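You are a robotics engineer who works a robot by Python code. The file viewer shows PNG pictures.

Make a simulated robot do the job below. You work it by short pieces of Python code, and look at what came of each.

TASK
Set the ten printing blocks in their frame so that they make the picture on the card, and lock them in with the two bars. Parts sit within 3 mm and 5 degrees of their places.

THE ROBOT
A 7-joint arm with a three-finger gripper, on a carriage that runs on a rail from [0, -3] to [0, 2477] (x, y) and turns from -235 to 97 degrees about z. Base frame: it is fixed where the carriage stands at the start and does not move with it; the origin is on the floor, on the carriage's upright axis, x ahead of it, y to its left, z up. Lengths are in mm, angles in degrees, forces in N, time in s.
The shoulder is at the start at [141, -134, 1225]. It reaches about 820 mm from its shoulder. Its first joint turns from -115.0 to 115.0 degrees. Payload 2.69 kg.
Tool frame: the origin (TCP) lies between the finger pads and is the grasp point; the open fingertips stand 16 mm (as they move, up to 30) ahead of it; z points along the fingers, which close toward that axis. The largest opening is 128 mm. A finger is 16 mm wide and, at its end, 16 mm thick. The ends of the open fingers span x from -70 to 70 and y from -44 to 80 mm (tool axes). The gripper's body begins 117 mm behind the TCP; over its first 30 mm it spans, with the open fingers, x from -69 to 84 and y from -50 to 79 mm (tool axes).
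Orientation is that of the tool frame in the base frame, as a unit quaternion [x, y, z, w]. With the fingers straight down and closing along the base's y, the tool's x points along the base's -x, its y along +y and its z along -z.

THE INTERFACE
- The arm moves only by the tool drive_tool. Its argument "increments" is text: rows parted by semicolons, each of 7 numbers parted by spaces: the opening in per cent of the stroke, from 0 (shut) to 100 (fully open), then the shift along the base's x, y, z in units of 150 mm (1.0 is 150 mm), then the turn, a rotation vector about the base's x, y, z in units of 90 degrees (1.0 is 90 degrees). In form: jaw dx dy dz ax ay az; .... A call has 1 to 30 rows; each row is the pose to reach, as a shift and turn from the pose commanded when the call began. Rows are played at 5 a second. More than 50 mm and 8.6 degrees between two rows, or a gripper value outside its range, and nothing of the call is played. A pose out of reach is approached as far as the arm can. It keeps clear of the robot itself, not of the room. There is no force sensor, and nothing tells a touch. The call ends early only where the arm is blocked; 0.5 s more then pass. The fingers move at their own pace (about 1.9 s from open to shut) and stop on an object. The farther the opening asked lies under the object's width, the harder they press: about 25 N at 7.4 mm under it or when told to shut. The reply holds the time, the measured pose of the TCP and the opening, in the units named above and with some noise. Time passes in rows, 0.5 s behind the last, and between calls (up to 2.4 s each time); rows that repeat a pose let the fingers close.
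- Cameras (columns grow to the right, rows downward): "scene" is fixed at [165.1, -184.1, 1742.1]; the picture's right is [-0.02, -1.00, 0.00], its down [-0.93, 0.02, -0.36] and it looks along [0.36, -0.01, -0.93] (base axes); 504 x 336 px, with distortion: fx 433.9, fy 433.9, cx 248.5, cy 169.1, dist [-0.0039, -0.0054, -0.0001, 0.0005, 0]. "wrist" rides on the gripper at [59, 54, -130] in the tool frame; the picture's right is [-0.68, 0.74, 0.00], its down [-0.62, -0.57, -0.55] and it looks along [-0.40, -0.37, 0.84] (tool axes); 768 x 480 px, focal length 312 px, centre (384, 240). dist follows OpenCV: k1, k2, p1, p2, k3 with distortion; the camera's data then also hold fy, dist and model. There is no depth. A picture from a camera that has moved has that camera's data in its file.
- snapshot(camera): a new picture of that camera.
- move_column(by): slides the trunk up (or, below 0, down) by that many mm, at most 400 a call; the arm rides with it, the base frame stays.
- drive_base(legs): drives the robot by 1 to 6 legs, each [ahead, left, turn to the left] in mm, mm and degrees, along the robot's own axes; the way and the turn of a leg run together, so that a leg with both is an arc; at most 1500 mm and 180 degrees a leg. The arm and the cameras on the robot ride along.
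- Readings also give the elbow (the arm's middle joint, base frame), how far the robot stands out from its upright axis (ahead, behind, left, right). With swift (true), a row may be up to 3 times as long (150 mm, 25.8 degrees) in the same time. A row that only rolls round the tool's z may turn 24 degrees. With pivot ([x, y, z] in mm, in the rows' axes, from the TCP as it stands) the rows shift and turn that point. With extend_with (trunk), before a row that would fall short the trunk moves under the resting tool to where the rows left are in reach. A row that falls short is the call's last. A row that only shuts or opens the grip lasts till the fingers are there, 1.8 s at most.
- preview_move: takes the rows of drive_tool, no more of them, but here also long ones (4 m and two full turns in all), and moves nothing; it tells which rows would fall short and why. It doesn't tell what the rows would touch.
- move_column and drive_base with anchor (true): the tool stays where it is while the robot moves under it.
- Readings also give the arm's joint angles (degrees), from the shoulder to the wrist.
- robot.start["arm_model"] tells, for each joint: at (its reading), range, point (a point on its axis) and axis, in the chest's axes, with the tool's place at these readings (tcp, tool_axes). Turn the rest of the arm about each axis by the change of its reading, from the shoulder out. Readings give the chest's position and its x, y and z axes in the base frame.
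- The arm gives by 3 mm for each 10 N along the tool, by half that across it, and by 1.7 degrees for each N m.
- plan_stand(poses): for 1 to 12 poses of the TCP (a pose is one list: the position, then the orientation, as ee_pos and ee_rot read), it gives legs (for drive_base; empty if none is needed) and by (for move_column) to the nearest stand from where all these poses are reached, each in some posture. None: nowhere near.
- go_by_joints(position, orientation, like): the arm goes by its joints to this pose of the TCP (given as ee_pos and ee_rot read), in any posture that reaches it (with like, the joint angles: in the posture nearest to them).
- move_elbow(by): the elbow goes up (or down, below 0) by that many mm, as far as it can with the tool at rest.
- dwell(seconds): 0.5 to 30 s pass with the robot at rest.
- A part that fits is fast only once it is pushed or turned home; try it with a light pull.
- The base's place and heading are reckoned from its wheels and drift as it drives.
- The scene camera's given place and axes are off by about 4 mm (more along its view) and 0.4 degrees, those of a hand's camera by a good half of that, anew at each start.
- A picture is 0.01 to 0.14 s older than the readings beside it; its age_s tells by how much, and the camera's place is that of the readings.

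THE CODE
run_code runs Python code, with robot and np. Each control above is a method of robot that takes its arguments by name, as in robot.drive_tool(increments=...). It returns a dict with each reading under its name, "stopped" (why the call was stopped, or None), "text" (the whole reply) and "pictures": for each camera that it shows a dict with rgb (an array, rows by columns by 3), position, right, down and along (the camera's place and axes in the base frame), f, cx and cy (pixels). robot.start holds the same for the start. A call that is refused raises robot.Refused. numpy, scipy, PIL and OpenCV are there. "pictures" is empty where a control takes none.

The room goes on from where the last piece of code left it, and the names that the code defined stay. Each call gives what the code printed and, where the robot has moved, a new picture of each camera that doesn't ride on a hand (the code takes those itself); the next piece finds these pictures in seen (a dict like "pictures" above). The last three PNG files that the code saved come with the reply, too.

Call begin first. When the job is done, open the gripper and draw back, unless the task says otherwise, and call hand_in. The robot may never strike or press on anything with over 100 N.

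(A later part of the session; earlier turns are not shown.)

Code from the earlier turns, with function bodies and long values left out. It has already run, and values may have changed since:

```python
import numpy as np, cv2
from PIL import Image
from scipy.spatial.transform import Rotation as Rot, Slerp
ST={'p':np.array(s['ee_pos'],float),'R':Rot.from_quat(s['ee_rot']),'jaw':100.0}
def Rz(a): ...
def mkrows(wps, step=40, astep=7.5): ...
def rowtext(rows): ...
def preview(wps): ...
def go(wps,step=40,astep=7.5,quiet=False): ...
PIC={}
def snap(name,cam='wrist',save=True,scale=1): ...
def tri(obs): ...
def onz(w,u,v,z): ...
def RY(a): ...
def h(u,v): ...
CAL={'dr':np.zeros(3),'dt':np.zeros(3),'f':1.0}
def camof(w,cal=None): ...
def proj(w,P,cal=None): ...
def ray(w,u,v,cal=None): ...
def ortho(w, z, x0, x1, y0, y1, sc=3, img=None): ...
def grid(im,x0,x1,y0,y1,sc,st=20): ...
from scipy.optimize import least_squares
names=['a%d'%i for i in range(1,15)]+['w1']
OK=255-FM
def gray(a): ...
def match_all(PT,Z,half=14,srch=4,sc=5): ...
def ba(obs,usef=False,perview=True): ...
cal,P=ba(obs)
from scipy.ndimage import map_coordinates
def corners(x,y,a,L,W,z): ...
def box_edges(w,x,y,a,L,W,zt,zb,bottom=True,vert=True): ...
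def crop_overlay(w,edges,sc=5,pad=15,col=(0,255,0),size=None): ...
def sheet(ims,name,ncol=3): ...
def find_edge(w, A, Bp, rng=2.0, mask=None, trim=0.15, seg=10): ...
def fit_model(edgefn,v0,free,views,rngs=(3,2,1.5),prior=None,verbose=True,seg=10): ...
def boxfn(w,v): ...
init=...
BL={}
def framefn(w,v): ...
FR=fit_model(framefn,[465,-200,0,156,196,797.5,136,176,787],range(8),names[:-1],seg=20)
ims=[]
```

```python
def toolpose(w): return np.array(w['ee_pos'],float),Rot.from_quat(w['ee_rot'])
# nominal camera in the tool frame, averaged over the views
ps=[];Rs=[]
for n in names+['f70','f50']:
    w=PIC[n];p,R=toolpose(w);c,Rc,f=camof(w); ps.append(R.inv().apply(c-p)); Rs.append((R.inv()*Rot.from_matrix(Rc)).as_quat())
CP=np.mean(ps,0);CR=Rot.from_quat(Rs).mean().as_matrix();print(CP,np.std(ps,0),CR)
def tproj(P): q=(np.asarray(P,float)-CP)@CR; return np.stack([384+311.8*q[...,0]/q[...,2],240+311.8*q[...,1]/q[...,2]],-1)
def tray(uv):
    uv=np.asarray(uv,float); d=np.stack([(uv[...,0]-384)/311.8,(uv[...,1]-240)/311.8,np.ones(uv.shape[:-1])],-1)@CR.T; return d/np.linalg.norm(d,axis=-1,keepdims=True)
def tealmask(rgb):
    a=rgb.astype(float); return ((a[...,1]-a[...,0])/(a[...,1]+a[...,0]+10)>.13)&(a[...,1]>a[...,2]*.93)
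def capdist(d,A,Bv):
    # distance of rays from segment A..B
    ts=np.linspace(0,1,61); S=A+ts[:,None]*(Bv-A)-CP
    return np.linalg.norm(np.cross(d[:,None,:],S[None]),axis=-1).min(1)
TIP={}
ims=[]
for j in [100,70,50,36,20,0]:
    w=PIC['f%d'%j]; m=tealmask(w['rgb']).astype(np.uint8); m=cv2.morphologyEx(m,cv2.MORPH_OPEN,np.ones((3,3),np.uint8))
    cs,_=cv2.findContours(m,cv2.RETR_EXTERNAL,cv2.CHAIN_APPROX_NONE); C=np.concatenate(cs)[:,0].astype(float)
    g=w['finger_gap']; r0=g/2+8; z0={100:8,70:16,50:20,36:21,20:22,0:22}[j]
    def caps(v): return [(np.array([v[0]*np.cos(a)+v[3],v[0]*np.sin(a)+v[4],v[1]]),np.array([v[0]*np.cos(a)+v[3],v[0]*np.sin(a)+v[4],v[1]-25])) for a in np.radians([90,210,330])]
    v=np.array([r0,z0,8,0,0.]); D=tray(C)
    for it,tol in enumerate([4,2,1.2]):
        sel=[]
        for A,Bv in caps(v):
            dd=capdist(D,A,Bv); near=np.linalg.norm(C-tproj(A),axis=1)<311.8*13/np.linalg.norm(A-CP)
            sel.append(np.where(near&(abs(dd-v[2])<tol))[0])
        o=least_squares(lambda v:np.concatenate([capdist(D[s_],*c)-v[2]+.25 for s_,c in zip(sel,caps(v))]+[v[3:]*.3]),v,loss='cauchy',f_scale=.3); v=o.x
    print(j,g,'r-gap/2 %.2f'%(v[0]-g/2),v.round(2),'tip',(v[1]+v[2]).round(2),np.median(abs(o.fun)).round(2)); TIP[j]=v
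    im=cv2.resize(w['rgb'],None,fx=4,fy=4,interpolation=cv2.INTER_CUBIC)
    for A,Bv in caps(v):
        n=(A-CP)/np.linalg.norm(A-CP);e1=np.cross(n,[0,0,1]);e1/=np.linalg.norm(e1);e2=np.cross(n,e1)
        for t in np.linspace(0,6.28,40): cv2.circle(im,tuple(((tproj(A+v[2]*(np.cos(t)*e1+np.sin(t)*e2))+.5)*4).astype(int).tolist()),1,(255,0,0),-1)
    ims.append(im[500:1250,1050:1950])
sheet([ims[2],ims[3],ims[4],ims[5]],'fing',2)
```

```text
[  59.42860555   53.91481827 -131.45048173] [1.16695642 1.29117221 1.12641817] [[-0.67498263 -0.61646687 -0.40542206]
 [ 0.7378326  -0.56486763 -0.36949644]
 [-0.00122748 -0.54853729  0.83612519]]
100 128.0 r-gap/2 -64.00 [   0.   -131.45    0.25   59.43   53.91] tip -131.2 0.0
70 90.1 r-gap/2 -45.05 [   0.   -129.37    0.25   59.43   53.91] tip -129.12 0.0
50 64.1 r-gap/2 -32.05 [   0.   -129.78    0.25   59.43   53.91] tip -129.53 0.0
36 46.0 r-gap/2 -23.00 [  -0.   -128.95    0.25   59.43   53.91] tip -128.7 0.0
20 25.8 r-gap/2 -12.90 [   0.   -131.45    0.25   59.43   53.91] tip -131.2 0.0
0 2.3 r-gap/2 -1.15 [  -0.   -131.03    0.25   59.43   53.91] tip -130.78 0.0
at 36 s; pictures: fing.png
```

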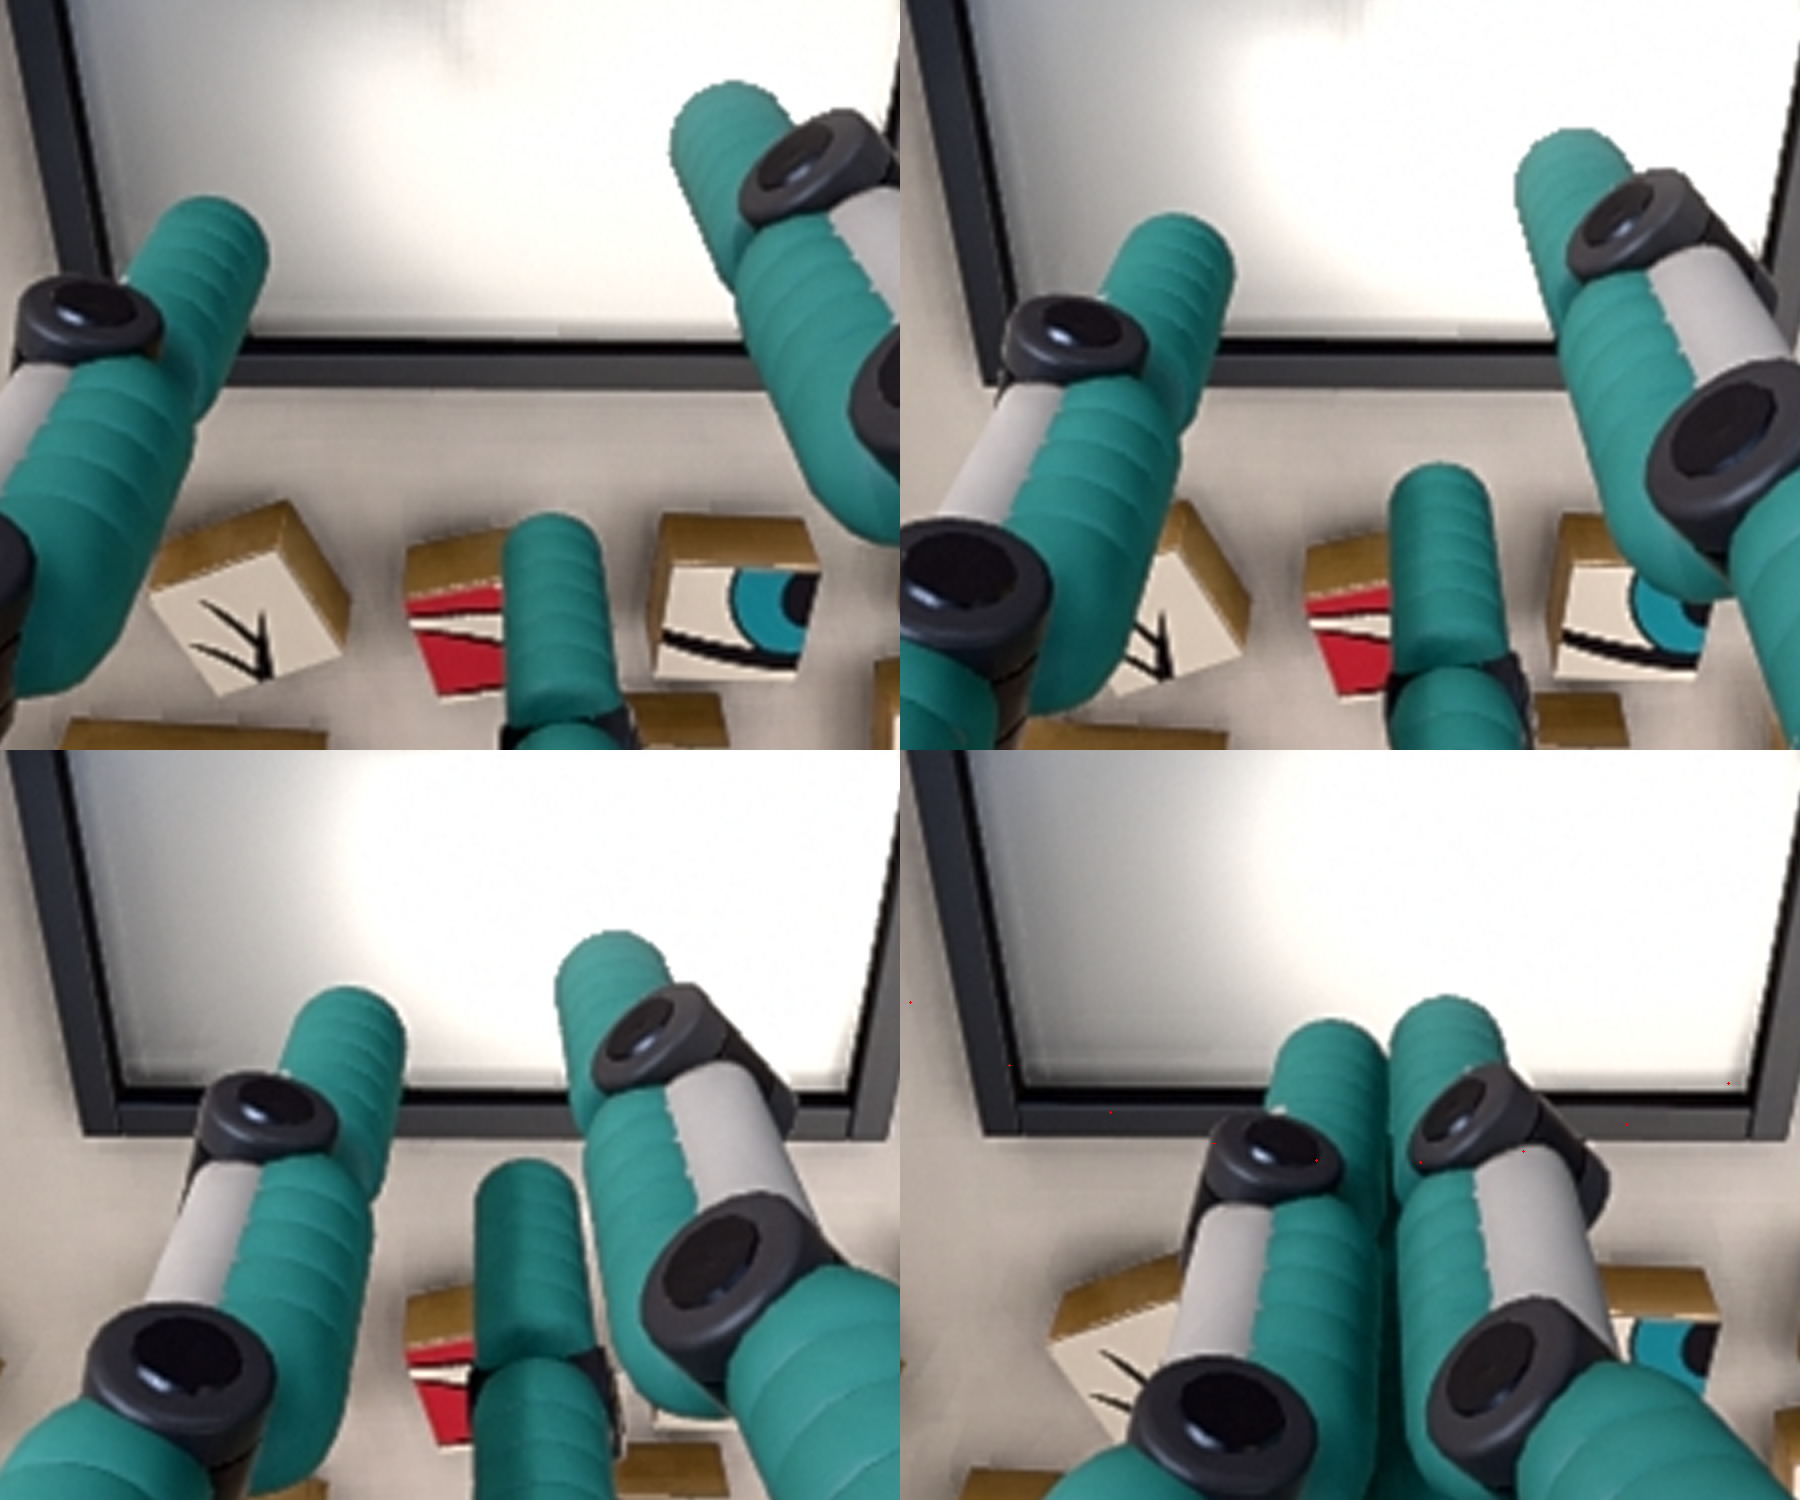

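```python
for n in names+['f100','f70','f50','f36','f20','f0']:
    w=PIC[n];p,R=toolpose(w); print(n,R.inv().apply(w['position']-p).round(1),np.round(w['position'],2),w['age_s'])
```

```text
a1 [  57.2   54.2 -132.4] [ 371.3 -199.2 1081.6] 0.04
a2 [  59.3   55.  -131.7] [ 521.6 -199.7 1082.2] 0.041
a3 [  59.4   53.9 -130.4] [ 479.8  -50.1 1081.2] 0.043
a4 [  57.7   56.7 -131. ] [ 479.2 -178.8 1212.3] 0.028
a5 [  60.3   54.5 -131. ] [ 522.2 -129.7 1061.1] 0.047
a6 [  58.7   53.1 -132.1] [ 539.4 -140.4 1061.3] 0.032
a7 [  61.2   53.8 -130.7] [ 624.6 -150.1 1060.9] 0.051
a8 [  59.6   53.7 -132.5] [ 598.7 -178.9 1062.3] 0.036
a9 [  57.7   52.4 -131.6] [ 699.5 -198.3 1060.7] 0.021
a10 [  57.6   52.4 -130.3] [ 616.  -202.3 1062.2] 0.039
a11 [  59.5   56.  -131.8] [ 480.7  -93.7 1010.5] 0.029
a12 [  57.6   55.6 -130.8] [ 480.1 -148.6 1011.8] 0.031
a13 [  57.5   54.4 -131.9] [ 517.3 -215.4 1031.3] 0.05
a14 [  57.9   53.1 -131.4] [ 400.1 -119.9 1032.6] 0.036
w1 [  60.3   56.5 -129.3] [ 339.6  -93.1 1229.1] 0.028
f100 [  59.2   55.4 -130.1] [ 390.2 -199.7 1059.9] 0.021
f70 [  58.4   55.5 -128.8] [ 390.1 -199.9 1059.9] 0.023
f50 [  58.4   55.5 -128.8] [ 390.1 -199.9 1059.9] 0.024
f36 [  58.4   55.5 -128.8] [ 390.1 -199.9 1059.9] 0.025
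f20 [  58.4   55.5 -128.8] [ 390.1 -199.9 1059.9] 0.026
f0 [  58.4   55.5 -128.8] [ 390.1 -199.9 1059.9] 0.028
at 36 s; pictures: none, as the robot has not moved
```

```python
CR0=CR.copy(); CP0=np.array([59.4,54,-130.5])
JS=[100,70,50,36,20,0]; CONT={}
for j in JS:
    w=PIC['f%d'%j]; a=cv2.resize(w['rgb'],None,fx=4,fy=4,interpolation=cv2.INTER_LINEAR).astype(float)
    m=((a[...,1]-a[...,0])>28).astype(np.uint8)
    cs,_=cv2.findContours(m,cv2.RETR_EXTERNAL,cv2.CHAIN_APPROX_NONE); CONT[j]=((np.concatenate([c for c in cs if len(c)>300])[:,0]+.5)/4-.5)[::2]
GAP={j:PIC['f%d'%j]['finger_gap'] for j in JS}
def setcam(v):
    global CP,CR
    CP=CP0+v[:3]; CR=Rot.from_rotvec(v[3:6]/1000).as_matrix()@CR0
def caps(j,v):
    r=GAP[j]/2+8+v[7]; z=v[8+JS.index(j)]
    return [(np.array([r*np.cos(a),r*np.sin(a),z]),np.array([r*np.cos(a),r*np.sin(a),z-20])) for a in np.radians([90,210,330])]
v=np.array([0,0,0,0,0,0,8,0,8,16,20,21,22,22.])
for tol in [4,2.5,1.2,.8]:
    setcam(v); SEL=[]
    for j in JS:
        C=CONT[j];D=tray(C)
        for k,(A,Bv) in enumerate(caps(j,v)):
            if j==0 and k==1: continue
            dd=capdist(D,A,Bv); near=np.linalg.norm(C-tproj(A),axis=1)<311.8*11/((A-CP)@CR[:,2])
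            SEL.append((j,k,C[near&(abs(dd-v[6])<tol)]))
    def res(v):
        setcam(v); return np.concatenate([(capdist(tray(C),*caps(j,v)[k])-v[6])/np.sqrt(max(len(C),1)/10)/.3 for j,k,C in SEL]+[v[:3]/2,v[3:6]/3,[(v[8]-8)/.4,v[7]/.5]])
    o=least_squares(res,v,loss='soft_l1');v=o.x; print(v.round(2),o.cost)
setcam(v); FV=v; print(CP)
ims=[]
for j in JS:
    im=cv2.resize(PIC['f%d'%j]['rgb'],None,fx=3,fy=3,interpolation=cv2.INTER_CUBIC)
    for A,Bv in caps(j,v):
        n=(A-CP)/np.linalg.norm(A-CP);e1=np.cross(n,[0,0,1]);e1/=np.linalg.norm(e1);e2=np.cross(n,e1)
        for t in np.linspace(0,6.28,40): cv2.circle(im,tuple(((tproj(A+8*(np.cos(t)*e1+np.sin(t)*e2))+.5)*3).astype(int).tolist()),1,(255,0,0),-1)
    ims.append(im[280:1000,650:1650])
sheet([ims[0],ims[2],ims[3],ims[5]],'fing',2)
```

```text
[-0.83 -1.46 -1.86 -3.37  5.42  3.37  7.33 -0.13  8.06 18.28 21.26 21.94
 21.36 19.14] 265.4076404123814
[-0.78 -1.51 -1.79 -3.5   5.47  3.02  7.4  -0.08  8.05 18.26 21.22 21.88
 21.32 18.94] 158.5926041190063
[-0.67 -1.49 -2.23 -4.32  5.93  2.73  7.43  0.1   8.06 18.35 21.35 22.01
 21.35 18.72] 54.08622082921003
[-0.64 -1.43 -2.28 -4.14  5.95  2.7   7.45  0.14  8.06 18.36 21.36 22.03
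 21.37 18.68] 44.03316656945623
[  58.76266793   52.56603902 -132.77570576]
at 36 s; pictures: fing.png
```

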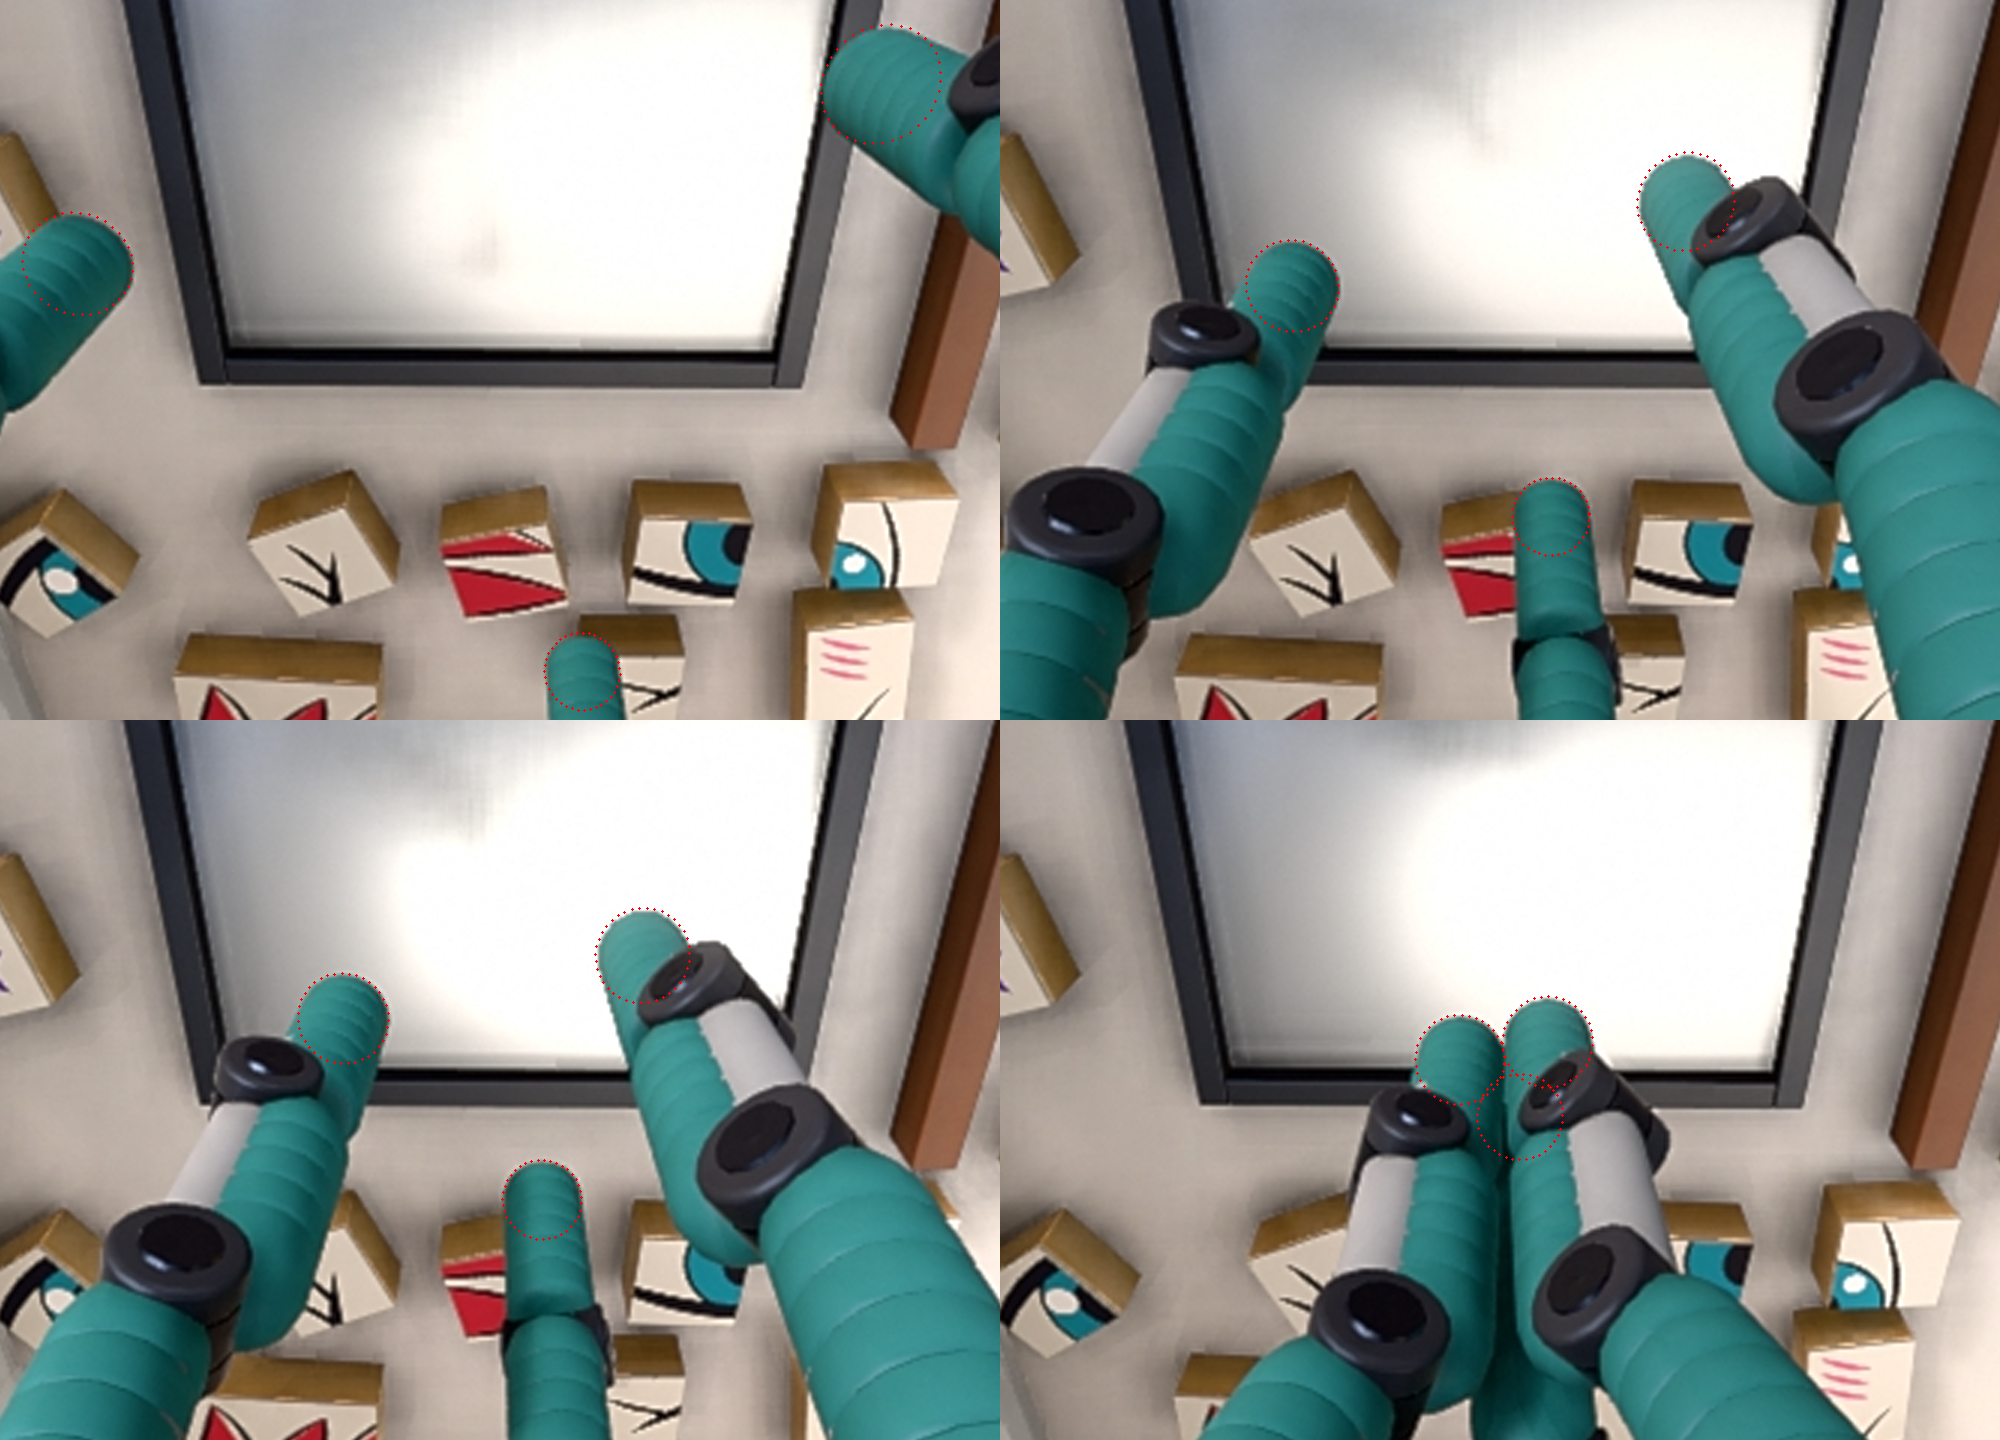

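```python
qc=(np.array([0,0,22.])-CP)@CR      # ball-plane centre in camera axes
CPf,CRf=CP.copy(),CR.copy()
CR=CR0.copy(); CP=np.array([0,0,22.])-CR@qc; print('CP',CP)
def vtool(w):
    c,Rc,f=camof(w); R=Rc@CR.T; return c-R@CP,Rot.from_matrix(R)
cmd={'a1':([450,-200,950],43),'a2':([600,-200,950],43),'a3':([560,-50,950],43),'a4':([560,-180,1080],43),'a5':([560,-200,930],-20),'a6':([540,-220,930],-47),'a7':([560,-200,930],-100),'a8':([520,-180,930],-137),'a9':([620,-200,930],-137),'a10':([560,-150,930],-180),'a11':([540,-150,880],0),'a12':([560,-150,880],43),'a13':([560,-150,900],100),'a14':([480,-120,900],43),'f36':([470,-200,930],43)}
for n,(p,a) in cmd.items():
    q,R=vtool(PIC[n]); print(n,(q-p).round(1),np.degrees((R*RY(a).inv()).as_rotvec()).round(2),'ee',(np.array(PIC[n]['ee_pos'])-p).round(1))
print('card corners')
print(tri([('a2',*h(490,519)),('a4',*h(538,460)),('a1',*h(540,686)),('a6',*h(1123,546))]))
print(tri([('a2',*h(1107,521)),('a4',*h(990,462)),('a1',*h(1041,687)),('a3',*h(845,569))]))
print(tri([('a2',*h(646,941)),('a4',*h(652,740)),('w1',*h(1057,810))]),tri([('a2',*h(642,647)),('a4',*h(650,546)),('a3',*h(385,688))]))
print('table corner',tri([('a1',*h(268,56)),('a8',*h(1156,557)),('a6',*h(483,592))]))
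```

```text
CP [  59.82457738   53.04585467 -132.20413723]
a1 [ 0.8  1.8 -0.3] [-0.07  0.13  0.04] ee [-0.3 -0.2 -1. ]
a2 [ 0.2  1.2 -0.3] [-0.02  0.54 -0.09] ee [ 1.4  0.2 -0.2]
a3 [-0.5  0.4 -0.6] [-0.3   0.02  0.05] ee [0.1 0.1 0.8]
a4 [-1.2  2.3  0.4] [0.01 0.09 0.01] ee [-0.3 -0.7  1.1]
a5 [-1.2  0.2 -1.1] [ 0.31  0.08 -0.32] ee [-0.4 -1.2 -0.3]
a6 [ 0.4 -0.1 -0.5] [ 0.04 -0.15 -0.31] ee [ 0.6  0.6 -0.9]
a7 [ 1.1  1.8 -0.9] [ 0.26  0.11 -0.16] ee [ 0.7 -0.3  0. ]
a8 [-0.3  0.8  0.1] [ 0.31 -0.35 -0.06] ee [-0.9  0.4 -0.6]
a9 [-0.8  1.6 -0.7] [0.49 0.23 0.1 ] ee [ 1.3  1.2 -0.7]
a10 [-1.6  1.3 -0.2] [-0.15 -0.52 -0.31] ee [-0.3  0.1  1.3]
a11 [-0.3  2.5 -1.2] [-0.11  0.1   0.1 ] ee [ 0.   0.2 -1.3]
a12 [-0.3  1.6 -0.1] [-0.43  0.1   0.07] ee [-0.2 -0.4  0.8]
a13 [ 0.2  2.1 -0.3] [-0.09 -0.31  0.27] ee [ 1.4  0.5 -0.5]
a14 [0.4 0.3 1.2] [-0.23 -0.24 -0.25] ee [-0.8 -0.3  1.5]
f36 [-0.   0.7 -1.8] [-0.16 -0.03 -0.1 ] ee [ 0.6 -1.5  1.1]
card corners
(array([ 735.9, -358.5,  792.8]), [0.7, 0.4, 0.9, 1.3])
(array([735.6,  -1.8, 790.5]), [0.2, 1.0, 0.4, 0.8])
(array([ 854.5, -254.7,  957.3]), [1.3, 0.9, 1.7]) (array([ 772.3, -264.4,  853.7]), [0.8, 0.6, 0.8])
table corner (array([ 368.2, -401.4,  783.3]), [2.7, 1.1, 1.6])
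at 36 s; pictures: none, as the robot has not moved
```

```python
# card picture corners in a4 (2x coords): top-left, top-right, bottom-right, bottom-left as read on the card
src=np.float32([h(966,782),h(590,780),h(622,517),h(940,520)]); S=6
dst=np.float32([[0,0],[160*S,0],[160*S,120*S],[0,120*S]])
H=cv2.getPerspectiveTransform(src,dst); card=cv2.warpPerspective(PIC['a4']['rgb'],H,(160*S,120*S),flags=cv2.INTER_CUBIC)
# fill what the finger hides from the scene picture
src2=np.float32([[546,9],[877,3],[864,226],[572,233]])/3-.33
card2=cv2.warpPerspective(PIC['s0']['rgb'],cv2.getPerspectiveTransform(src2,dst),(160*S,120*S),flags=cv2.INTER_CUBIC)
def face(w,x,y,a,L,W,z=808.4,S=6):
    # picture of a block's top; up = direction a
    us=(L/2-(np.arange(int(L*S))+.5)/S); vs=(W/2-(np.arange(int(W*S))+.5)/S); U,V=np.meshgrid(us,vs,indexing='ij')
    c,s_=np.cos(np.radians(a)),np.sin(np.radians(a)); uv=proj(w,np.stack([x+c*U-s_*V,y+s_*U+c*V,np.full_like(U,z)],-1)).astype(np.float32)
    return cv2.remap(w['rgb'],uv[...,0],uv[...,1],cv2.INTER_CUBIC)
view={'pink':'a3','lashL':'a2','red2':'a2','eyeLR':'a3','eyeUR':'a2','red1':'a2','lashR':'a2','eyeUL':'a6','pstar':'a6','ystar':'a3'}
def feat(a):
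    a=cv2.GaussianBlur(a.astype(np.float32),(0,0),5); return a/np.percentile(a,85,axis=(0,1))
SOL={}; comp=np.zeros_like(card)
for k,n in view.items():
    x,y,a,L,W=BL[k][:5]; best=[]
    for q in range(4):
        l,w_=(L,W) if q%2==0 else (W,L); nr,nc=round(l/40),round(w_/40)
        f=face(PIC[n],x,y,a+90*q,nr*40,nc*40)
        for r_ in range(4-nr):
            for c_ in range(5-nc):
                sc_=[]
                for cd in (card,card2):
                    t=cd[r_*240:(r_+nr)*240,c_*240:(c_+nc)*240]
                    sc_.append(np.abs(feat(f[12:-12,12:-12])-feat(t[12:-12,12:-12])).mean())
                best.append((round(float(min(sc_)),3),r_,c_,round((a+90*q+180)%360-180,1),nr,nc))
    best.sort(); print(k,best[:3]); _,r_,c_,aa,nr,nc=best[0]; SOL[k]=best[0][1:]
    comp[r_*240:(r_+nr)*240,c_*240:(c_+nc)*240]=face(PIC[n],x,y,aa,nr*40,nc*40)
sheet([card,card2,comp],'sol',2)
```

```text
pink [(0.081, 2, 0, np.float64(99.7), 1, 2), (0.125, 1, 3, np.float64(9.7), 2, 1), (0.132, 1, 0, np.float64(9.7), 2, 1)]
lashL [(0.047, 1, 0, np.float64(-179.0), 1, 1), (0.095, 2, 0, np.float64(-89.0), 1, 1), (0.099, 2, 0, np.float64(-179.0), 1, 1)]
red2 [(0.115, 0, 1, np.float64(-3.8), 1, 2), (0.244, 0, 2, np.float64(-3.8), 1, 2), (0.266, 2, 2, np.float64(-3.8), 1, 2)]
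eyeLR [(0.061, 2, 2, np.float64(-86.5), 1, 1), (0.14, 2, 0, np.float64(-176.5), 1, 1), (0.143, 2, 0, np.float64(93.5), 1, 1)]
eyeUR [(0.049, 1, 2, np.float64(-2.4), 1, 1), (0.269, 2, 1, np.float64(177.6), 1, 1), (0.304, 2, 1, np.float64(87.6), 1, 1)]
red1 [(0.075, 0, 0, np.float64(-75.7), 1, 1), (0.298, 0, 2, np.float64(14.3), 1, 1), (0.303, 0, 1, np.float64(14.3), 1, 1)]
lashR [(0.052, 1, 3, np.float64(-66.7), 1, 1), (0.123, 2, 0, np.float64(-156.7), 1, 1), (0.123, 2, 0, np.float64(113.3), 1, 1)]
eyeUL [(0.122, 1, 1, np.float64(-146.7), 1, 1), (0.316, 2, 1, np.float64(-146.7), 1, 1), (0.326, 2, 1, np.float64(123.3), 1, 1)]
pstar [(0.088, 2, 3, np.float64(-166.3), 1, 1), (0.099, 2, 0, np.float64(-166.3), 1, 1), (0.108, 2, 0, np.float64(-76.3), 1, 1)]
ystar [(0.041, 0, 3, np.float64(82.5), 1, 1), (0.06, 2, 0, np.float64(-7.5), 1, 1), (0.062, 2, 0, np.float64(-97.5), 1, 1)]
at 36 s; pictures: sol.png
```

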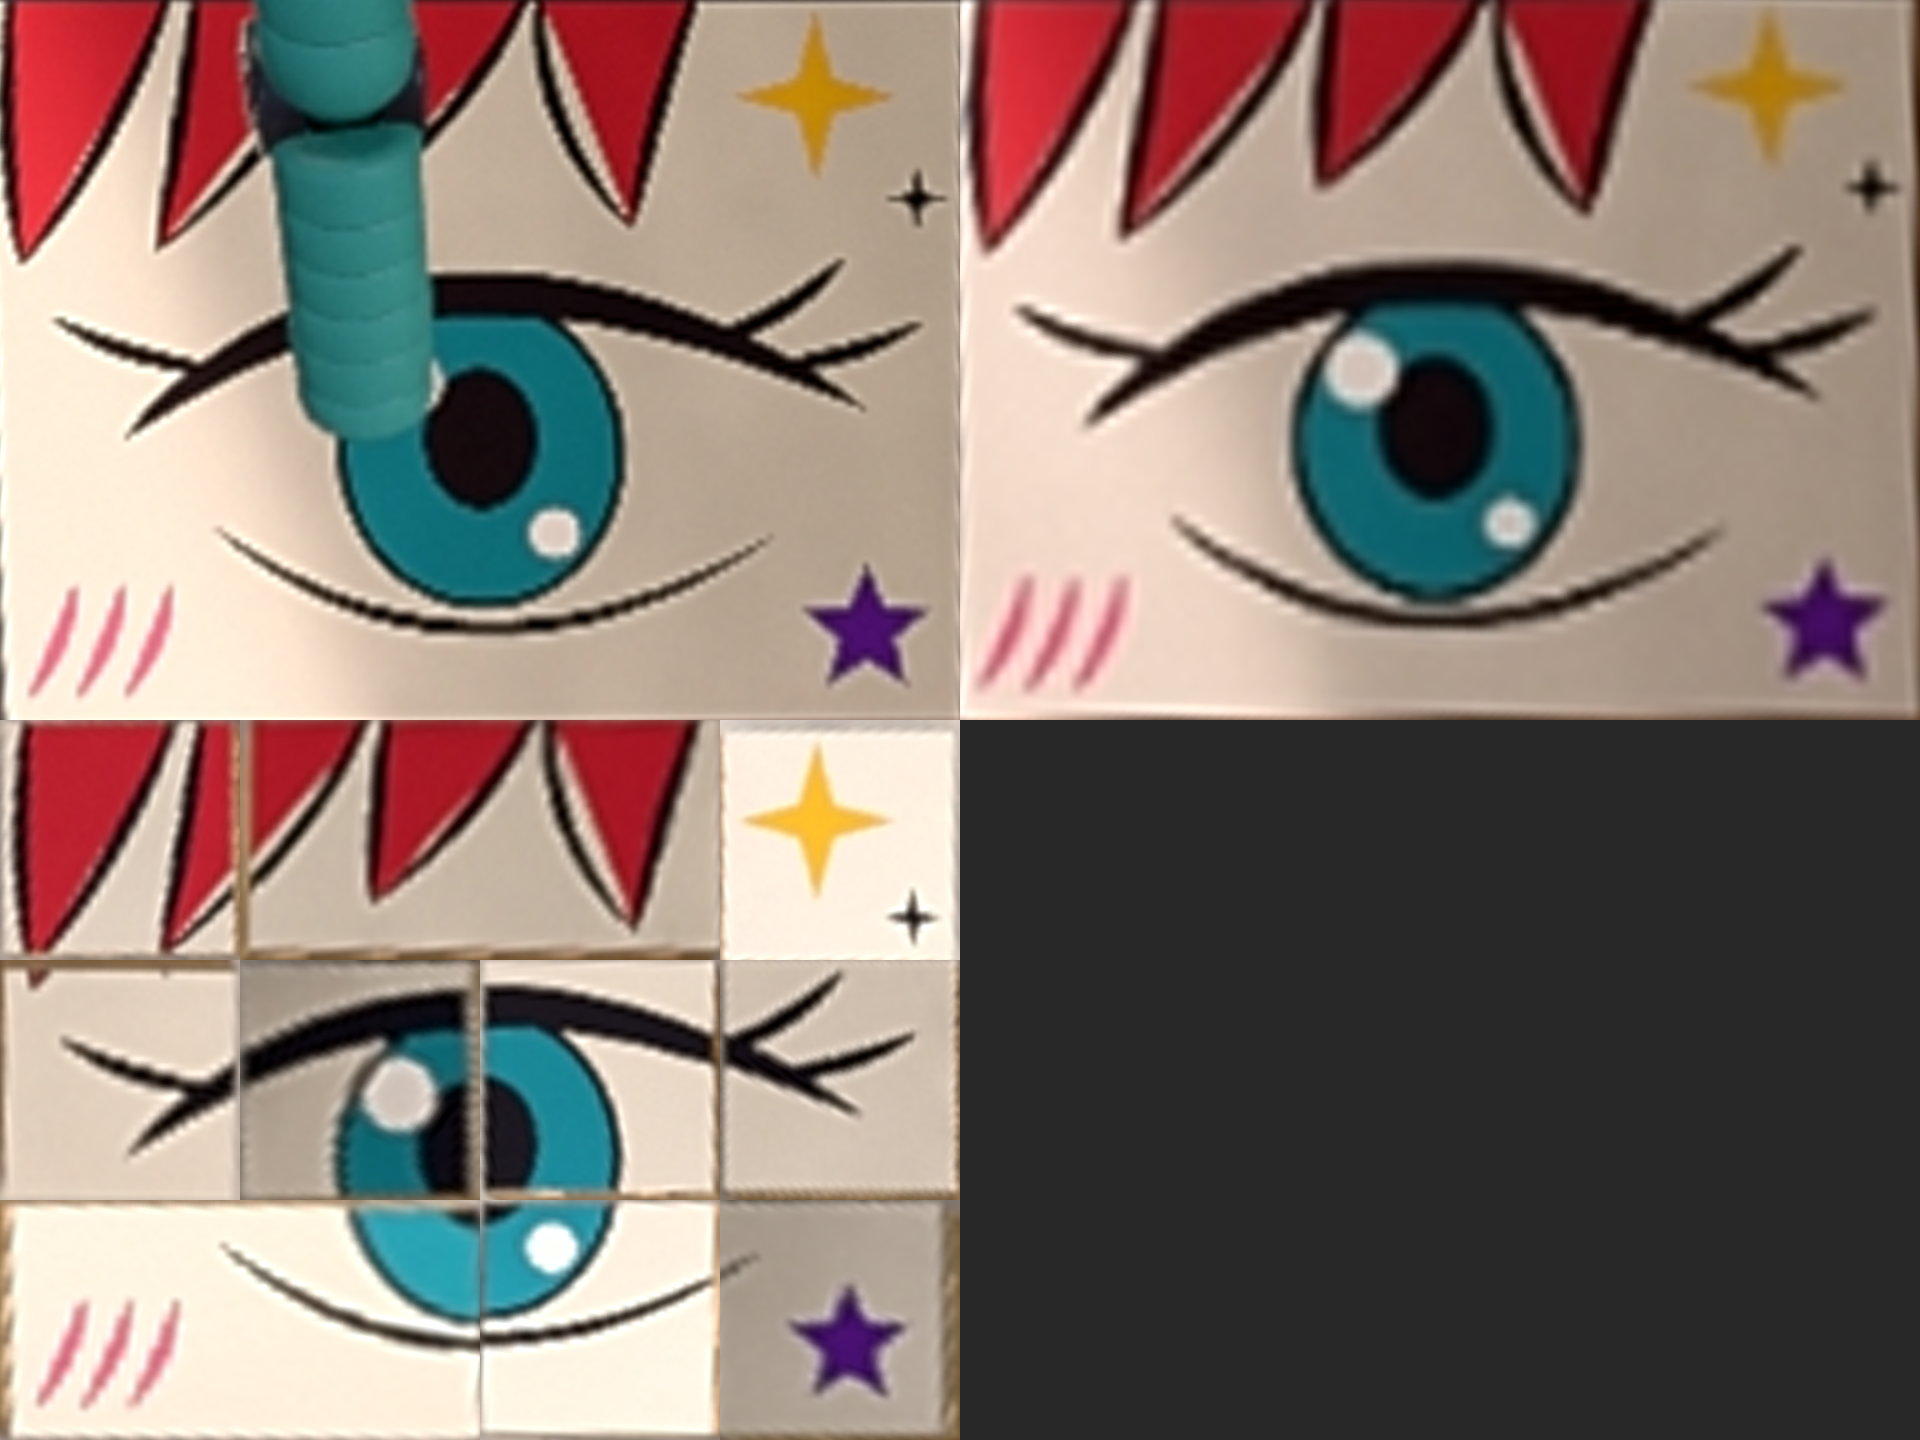

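```python
def vplane(w,P0,U,lo,hi,z0,z1,sc=8):
    us=np.arange(lo,hi,1/sc); zs=np.arange(z1,z0,-1/sc); Zz,Uu=np.meshgrid(zs,us,indexing='ij')
    P=np.stack([P0[0]+U[0]*Uu,P0[1]+U[1]*Uu,Zz],-1); uv=proj(w,P).astype(np.float32)
    im=cv2.remap(w['rgb'],uv[...,0],uv[...,1],cv2.INTER_CUBIC); im=(255*(im/255.)**.55).astype(np.uint8)
    for z in range(int(z0)+1,int(z1),5):
        r=int((z1-z)*sc); cv2.line(im,(0,r),(25,r),(255,0,0),1); cv2.putText(im,str(z),(27,r+4),0,.45,(255,0,0),1)
    return im
sheet([vplane(PIC['a9'],(397.1,-110),(0,-1),0,180,779,804),vplane(PIC['a10'],(397.1,-110),(0,-1),0,180,779,804),vplane(PIC['a14'],(390,-289),(1,0),0,180,779,804),vplane(PIC['a1'],(533.5,-110),(0,-1),0,180,779,804),vplane(PIC['a9'],(542.5,-110),(0,-1),0,180,779,804),vplane(PIC['a3'],(390,-289),(1,0),0,180,779,804)],'ov',1)
```

```text
at 36 s; pictures: ov.png
```

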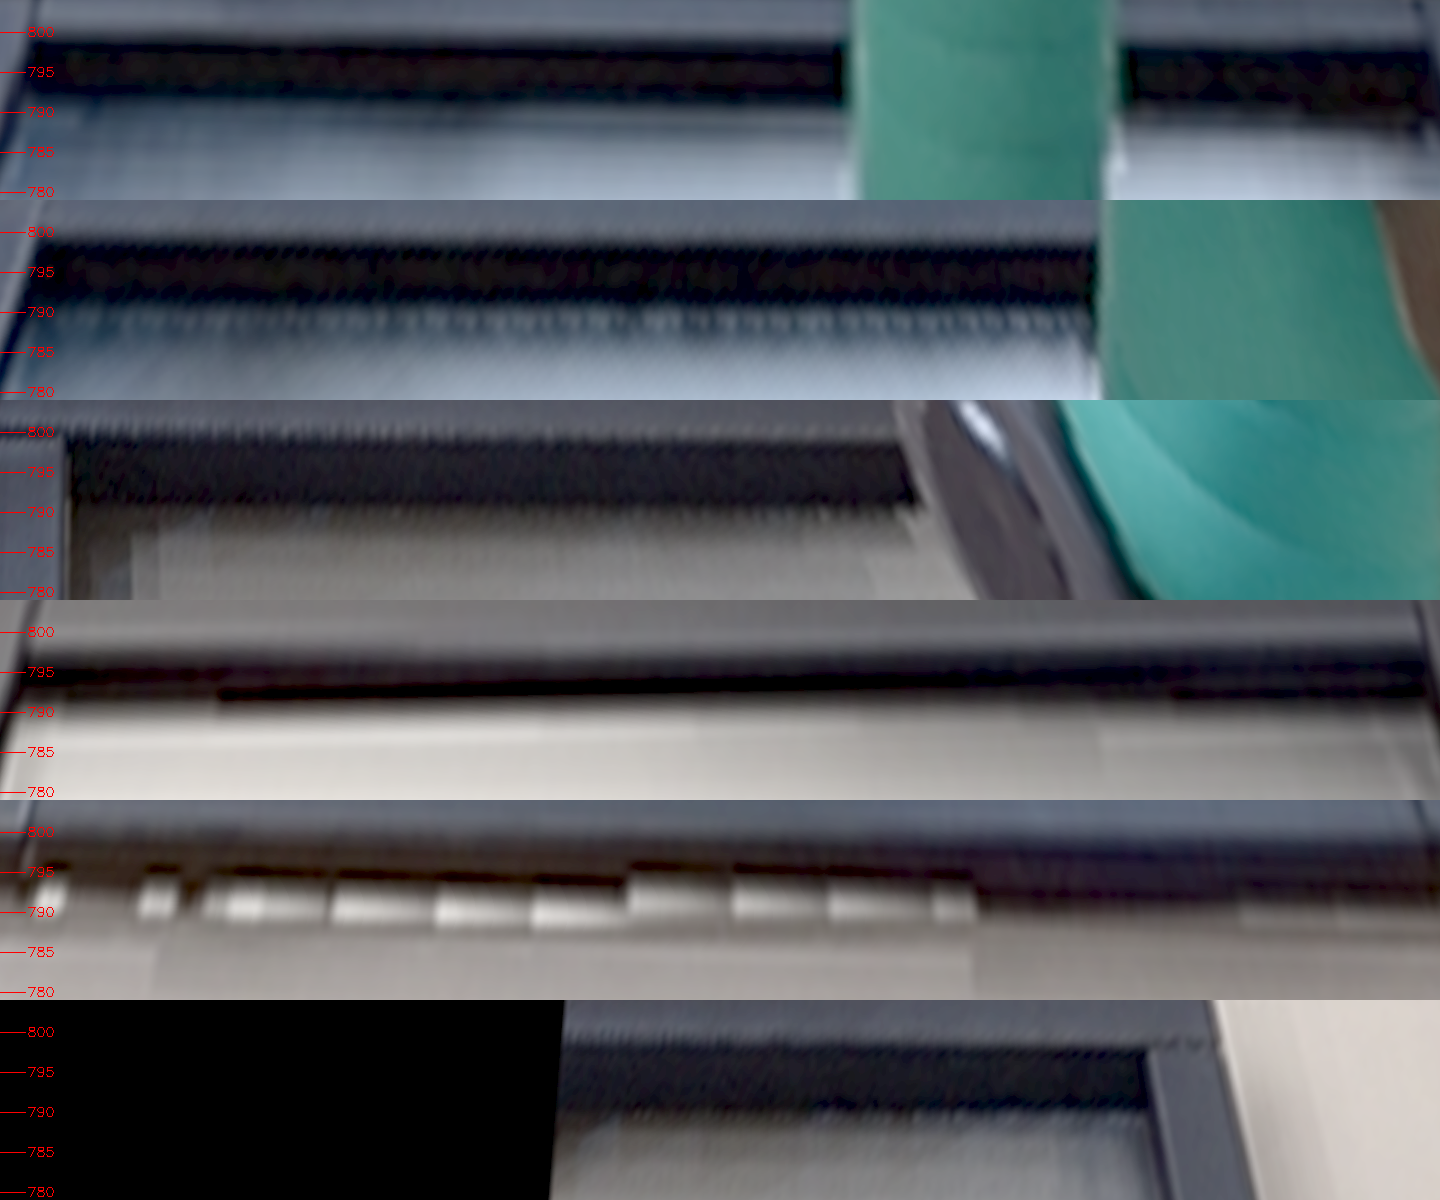

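```python
A1=39.5;A2=79.5;ZT=785.;ZF=790.7;ZW=799.;HB=23.8
OBJ={}
for k,(r_,c_,aa,nr,nc) in SOL.items(): OBJ[k]=np.array([BL[k][0],BL[k][1],aa,A1,A1 if nc==1 else A2])
OBJ['long']=np.array([BL['long'][0],BL['long'][1],BL['long'][2]+90,14.8,174.2]); OBJ['short']=np.array([*BL['short'][:3],117.7,14.8])
def u2(a): return np.array([np.cos(np.radians(a)),np.sin(np.radians(a))])
def sdist(p,o):
    d=np.asarray(p)[:2]-o[:2]; q=np.array([abs(d@u2(o[2]))-o[3]/2,abs(d@u2(o[2]+90))-o[4]/2])
    return np.linalg.norm(np.maximum(q,0))+min(q.max(),0)
def grip_geom(o,side):
    # side: direction of the single finger relative to the block's up; returns axis xy, r
    dep,wid=(o[3],o[4]) if side%180==0 else (o[4],o[3])
    r=min((dep+16)/1.5,(wid/2+8)/np.cos(np.radians(30))); off=r-(dep/2+8)
    return o[:2]-off*u2(o[2]+side),r
def balls(c,phi,r): return [c+r*u2(phi+120*i) for i in range(3)]
def clear(c,phi,r,skip):
    best=(99,'')
    for b in balls(c,phi,r):
        for k,o in OBJ.items():
            if k not in skip: best=min(best,(sdist(b,o)-8,k))
        best=min(best,(b[1]+402-8,'wall'),(736-b[0]-8,'card'))
    return round(float(best[0]),1),best[1]
def cell(k):
    r_,c_,aa,nr,nc=SOL[k]; fx,fy,fa=FR[:3]
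    return np.array([fx,fy])+u2(fa)*(FR[6]/2-A1*(r_+.5))+u2(fa+90)*(FR[7]/2-A1*(c_+nc/2))
order=['red1','red2','ystar','lashL','eyeUL','eyeUR','lashR','pink','eyeLR','pstar']
done=[]
for k in order:
    o=OBJ[k]; done.append(k); print(k,o.round(1),'cell',cell(k).round(1))
    for side in (0,90,180,270):
        if o[4]>50 and side%180: continue
        c,r=grip_geom(o,side); phi=o[2]+side
        ys=[(round(float(p),0),round(float(p-((o[2]+180)%360-180)),0)) for p in [(phi-90)%120+120*i for i in (-2,-1,0,1)] if -215<p<135]
        print('   side',side,'r %.1f'%r,clear(c,phi,r+5,done),'yaw pick/place',ys)
```

```text
red1 [ 614.3 -198.5  -75.7   39.5   39.5] cell [ 513.7 -132.4]
   side 0 r 32.0 (-0.4, 'lashR') yaw pick/place [(-166.0, -90.0), (-46.0, 30.0), (74.0, 150.0)]
   side 90 r 32.0 (1.7, 'lashR') yaw pick/place [(-196.0, -120.0), (-76.0, 0.0), (44.0, 120.0)]
   side 180 r 32.0 (5.0, 'eyeUR') yaw pick/place [(-106.0, -30.0), (14.0, 90.0), (134.0, 210.0)]
   side 270 r 32.0 (-0.6, 'eyeUR') yaw pick/place [(-136.0, -60.0), (-16.0, 60.0), (104.0, 180.0)]
red2 [ 688.1 -288.3   -3.8   39.5   79.5] cell [ 513.7 -191.6]
   side 0 r 37.0 (7.2, 'card') yaw pick/place [(-214.0, -210.0), (-94.0, -90.0), (26.0, 30.0)]
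   side 180 r 37.0 (7.3, 'card') yaw pick/place [(-154.0, -150.0), (-34.0, -30.0), (86.0, 90.0)]
ystar [552.7  -4.2  82.5  39.5  39.5] cell [ 513.8 -250.9]
   side 0 r 32.0 (7.0, 'eyeLR') yaw pick/place [(-128.0, -210.0), (-8.0, -90.0), (112.0, 30.0)]
   side 90 r 32.0 (1.6, 'eyeLR') yaw pick/place [(-158.0, -240.0), (-38.0, -120.0), (82.0, 0.0)]
   side 180 r 32.0 (7.4, 'long') yaw pick/place [(-188.0, -270.0), (-68.0, -150.0), (52.0, -30.0)]
   side 270 r 32.0 (11.6, 'long') yaw pick/place [(-98.0, -180.0), (22.0, -60.0)]
lashL [ 673.3 -149.  -179.    39.5   39.5] cell [ 474.2 -132.5]
   side 0 r 32.0 (5.7, 'eyeUR') yaw pick/place [(-149.0, 30.0), (-29.0, 150.0), (91.0, 270.0)]
   side 90 r 32.0 (5.0, 'eyeUR') yaw pick/place [(-179.0, 0.0), (-59.0, 120.0), (61.0, 240.0)]
   side 180 r 32.0 (13.7, 'eyeUR') yaw pick/place [(-209.0, -30.0), (-89.0, 90.0), (31.0, 210.0)]
   side 270 r 32.0 (15.2, 'eyeUR') yaw pick/place [(-119.0, 60.0), (1.0, 180.0), (121.0, 300.0)]
eyeUL [ 620.7 -366.2 -146.7   39.5   39.5] cell [ 474.2 -172. ]
   side 0 r 32.0 (9.8, 'wall') yaw pick/place [(-117.0, 30.0), (3.0, 150.0), (123.0, 270.0)]
   side 90 r 32.0 (0.4, 'wall') yaw pick/place [(-147.0, 0.0), (-27.0, 120.0), (93.0, 240.0)]
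   side 180 r 32.0 (-11.6, 'wall') yaw pick/place [(-177.0, -30.0), (-57.0, 90.0), (63.0, 210.0)]
   side 270 r 32.0 (-8.9, 'wall') yaw pick/place [(-207.0, -60.0), (-87.0, 60.0), (33.0, 180.0)]
eyeUR [ 607.7 -134.1   -2.4   39.5   39.5] cell [ 474.3 -211.5]
   side 0 r 32.0 (7.6, 'eyeLR') yaw pick/place [(-212.0, -210.0), (-92.0, -90.0), (28.0, 30.0)]
   side 90 r 32.0 (9.3, 'eyeLR') yaw pick/place [(-122.0, -120.0), (-2.0, 0.0), (118.0, 120.0)]
   side 180 r 32.0 (9.7, 'pink') yaw pick/place [(-152.0, -150.0), (-32.0, -30.0), (88.0, 90.0)]
   side 270 r 32.0 (16.3, 'eyeLR') yaw pick/place [(-182.0, -180.0), (-62.0, -60.0), (58.0, 60.0)]
lashR [ 609.4 -263.3  -66.7   39.5   39.5] cell [ 474.3 -251. ]
   side 0 r 32.0 (93.1, 'pstar') yaw pick/place [(-157.0, -90.0), (-37.0, 30.0), (83.0, 150.0)]
   side 90 r 32.0 (88.5, 'card') yaw pick/place [(-187.0, -120.0), (-67.0, 0.0), (53.0, 120.0)]
   side 180 r 32.0 (80.1, 'card') yaw pick/place [(-97.0, -30.0), (23.0, 90.0)]
   side 270 r 32.0 (84.9, 'pstar') yaw pick/place [(-127.0, -60.0), (-7.0, 60.0), (113.0, 180.0)]
pink [674.9 -60.7  99.7  39.5  79.5] cell [ 434.7 -152.3]
   side 0 r 37.0 (12.2, 'card') yaw pick/place [(-110.0, -210.0), (10.0, -90.0), (130.0, 30.0)]
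   side 180 r 37.0 (10.6, 'eyeLR') yaw pick/place [(-170.0, -270.0), (-50.0, -150.0), (70.0, -30.0)]
eyeLR [598.2 -64.9 -86.5  39.5  39.5] cell [ 434.8 -211.5]
   side 0 r 32.0 (1.3, 'long') yaw pick/place [(-176.0, -90.0), (-56.0, 30.0), (64.0, 150.0)]
   side 90 r 32.0 (14.3, 'long') yaw pick/place [(-206.0, -120.0), (-86.0, 0.0), (34.0, 120.0)]
   side 180 r 32.0 (16.1, 'long') yaw pick/place [(-116.0, -30.0), (4.0, 90.0), (124.0, 210.0)]
   side 270 r 32.0 (-2.6, 'long') yaw pick/place [(-146.0, -60.0), (-26.0, 60.0), (94.0, 180.0)]
pstar [ 489.8 -354.9 -166.3   39.5   39.5] cell [ 434.8 -251. ]
   side 0 r 32.0 (13.3, 'wall') yaw pick/place [(-136.0, 30.0), (-16.0, 150.0), (104.0, 270.0)]
   side 90 r 32.0 (7.3, 'wall') yaw pick/place [(-166.0, 0.0), (-46.0, 120.0), (74.0, 240.0)]
   side 180 r 32.0 (2.5, 'wall') yaw pick/place [(-196.0, -30.0), (-76.0, 90.0), (44.0, 210.0)]
   side 270 r 32.0 (9.3, 'wall') yaw pick/place [(-106.0, 60.0), (14.0, 180.0), (134.0, 300.0)]
at 36 s; pictures: none, as the robot has not moved
```

```python
def ballz(gap): return float(np.interp(gap,[2.3,14,25.8,46,64.1,90.1,128],[18.7,20.4,21.4,22.0,21.4,18.4,8]))
_uu,_vv=np.meshgrid(np.arange(768),np.arange(480))
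_MC={}
def fmask(gap):
    g=round(gap)
    if g>120: return OK
    if g in _MC: return _MC[g]
    m=np.zeros((480,768),np.uint8); r=g/2+8; z=ballz(g)
    for a in (90,210,330):
        e=u2(a)
        for (r0,z0,p0),(r1,z1,p1) in [((r,z,9),(r,z-28,10)),((r+6,z-31,15),(r+10,z-70,18)),((r+10,z-70,17),(36,-110,17))]:
            for f in np.linspace(0,1,25):
                P=np.array([*(e*(r0+(r1-r0)*f)),z0+(z1-z0)*f]); d=(P-CP)@CR[:,2]
                if d>15: cv2.circle(m,tuple(np.round(tproj(P)).astype(int).tolist()),int(311.8*(p0+(p1-p0)*f)/d)+1,255,-1)
    m=255-m; m[:3]=0;m[-3:]=0;m[:,:3]=0;m[:,-3:]=0; _MC[g]=m; return m
_snap=snap
def snap(name,save=False,scale=2):
    w=_snap(name,'wrist',save,scale); w['mask']=fmask(w['finger_gap']); return w
for j in JS: PIC['f%d'%j]['mask']=fmask(GAP[j])
def facepts(o,z,st=.5,ins=1.8):
    us=np.arange(-(o[3]/2-ins),o[3]/2-ins+1e-6,st)[::-1]; vs=np.arange(-(o[4]/2-ins),o[4]/2-ins+1e-6,st)[::-1]; U,V=np.meshgrid(us,vs,indexing='ij')
    a,b=u2(o[2]),u2(o[2]+90); return np.stack([o[0]+a[0]*U+b[0]*V,o[1]+a[1]*U+b[1]*V,np.full_like(U,z)],-1)
def sample(w,P):
    uv=proj(w,P); 
    if 'lab' not in w: w['lab']=w['rgb'].astype(np.float32)
    im=np.stack([map_coordinates(w['lab'][...,c],[uv[...,1],uv[...,0]],order=1,mode='nearest') for c in range(3)],-1)
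    m=map_coordinates(w.get('mask',OK),[uv[...,1],uv[...,0]],order=0,mode='constant')>0
    return im,m
def mblur(im,m,sg):
    if sg==0: return im
    return cv2.GaussianBlur(im*m[...,None],(0,0),sg)/np.maximum(cv2.GaussianBlur(m.astype(np.float32),(0,0),sg),1e-3)[...,None]
def align(views,T,o,z,freez=False,sgs=(5,2,.8),minvis=.35):
    o=np.array(o,float); v=np.array([*o[:3],z])
    for sg in sgs:
        ms=[]
        for w in views:
            m=sample(w,facepts([*v[:3],*o[3:]],v[3]))[1]; m=cv2.erode(m.astype(np.uint8),np.ones((5,5),np.uint8))>0
            if m.mean()>minvis: ms.append((w,m,mblur(T,m,sg)[m]))
        if not ms: return None
        def res(u):
            vv=np.array([*u[:3],u[3] if freez else z]); r=[]
            for w,m,t in ms:
                im=mblur(sample(w,facepts([*vv[:3],*o[3:]],vv[3]))[0],m,sg)[m]
                for c in range(3):
                    Am=np.stack([im[:,c],np.ones(len(im))],1); k=np.linalg.lstsq(Am,t[:,c],rcond=None)[0]; r.append(Am@k-t[:,c])
            return np.concatenate(r)
        n=4 if freez else 3
        def jac(u):
            r0=res(u); return np.stack([(res(u+np.eye(n)[i]*.15)-res(u-np.eye(n)[i]*.15))/.3 for i in range(n)],1)
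        u=v[:n].copy()
        for it in range(8):
            r=res(u);J=jac(u); wt=1/np.sqrt(1+(r/.1)**2); du=-np.linalg.solve((J*wt[:,None]).T@J+1e-3*np.eye(n),(J*wt[:,None]).T@r); du=np.clip(du,-2.5,2.5); u+=du
            if abs(du).max()<.03: break
        v[:n]=u
    return v,float(res(u).std()),len(ms)
def norm_face(im,m): return (im/np.percentile(im[m],80,axis=0)).astype(np.float32)
TPL={}
for k in order:
    o=OBJ[k]; ws=[PIC[n] for n in names[:-1]+['f100'] if sample(PIC[n],facepts(o,808.4))[1].mean()>.97]
    T=norm_face(*sample(PIC[view[k]],facepts(o,808.4))); R_=[align([w],T,o,808.4,sgs=(2,.8))[0] for w in ws]
    mean=np.mean(R_,0)[:3]-o[:3]
    TPL[k]=np.median([norm_face(*sample(w,facepts([*(r[:3]-mean),*o[3:]],808.4))) for w,r in zip(ws,R_)],0).astype(np.float32)
    print(k,len(ws),mean.round(2),np.std(R_,0)[:3].round(2))
def ovmask(w):
    im=w['rgb'].copy(); cs,_=cv2.findContours(255-w['mask'],cv2.RETR_LIST,cv2.CHAIN_APPROX_NONE); cv2.drawContours(im,cs,-1,(255,0,0),1); return im
sheet([ovmask(PIC['f50']),ovmask(PIC['f20']),np.hstack([np.clip(TPL[k]*220,0,255).astype(np.uint8) for k in order])],'ov',2)
```

```text
red1 12 [-0.3   0.14  0.02] [0.88 0.54 0.08]
red2 9 [-0.67  0.52  0.13] [0.95 0.45 0.08]
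ystar 7 [0.2  1.03 0.04] [0.68 0.67 0.08]
lashL 8 [-0.13  0.03 -0.08] [0.67 0.75 0.09]
eyeUL 6 [-0.99  1.33  0.14] [0.79 0.66 0.21]
eyeUR 12 [-0.21  0.21  0.17] [0.81 0.55 0.2 ]
lashR 10 [-0.29  0.29  0.12] [0.84 0.61 0.13]
pink 10 [ 0.02  1.06 -0.06] [0.72 0.67 0.08]
eyeLR 8 [ 0.26  1.03 -0.09] [0.7  0.63 0.13]
pstar 6 [-0.46  1.31 -0.31] [0.96 0.74 0.18]
at 36 s; pictures: ov.png
```

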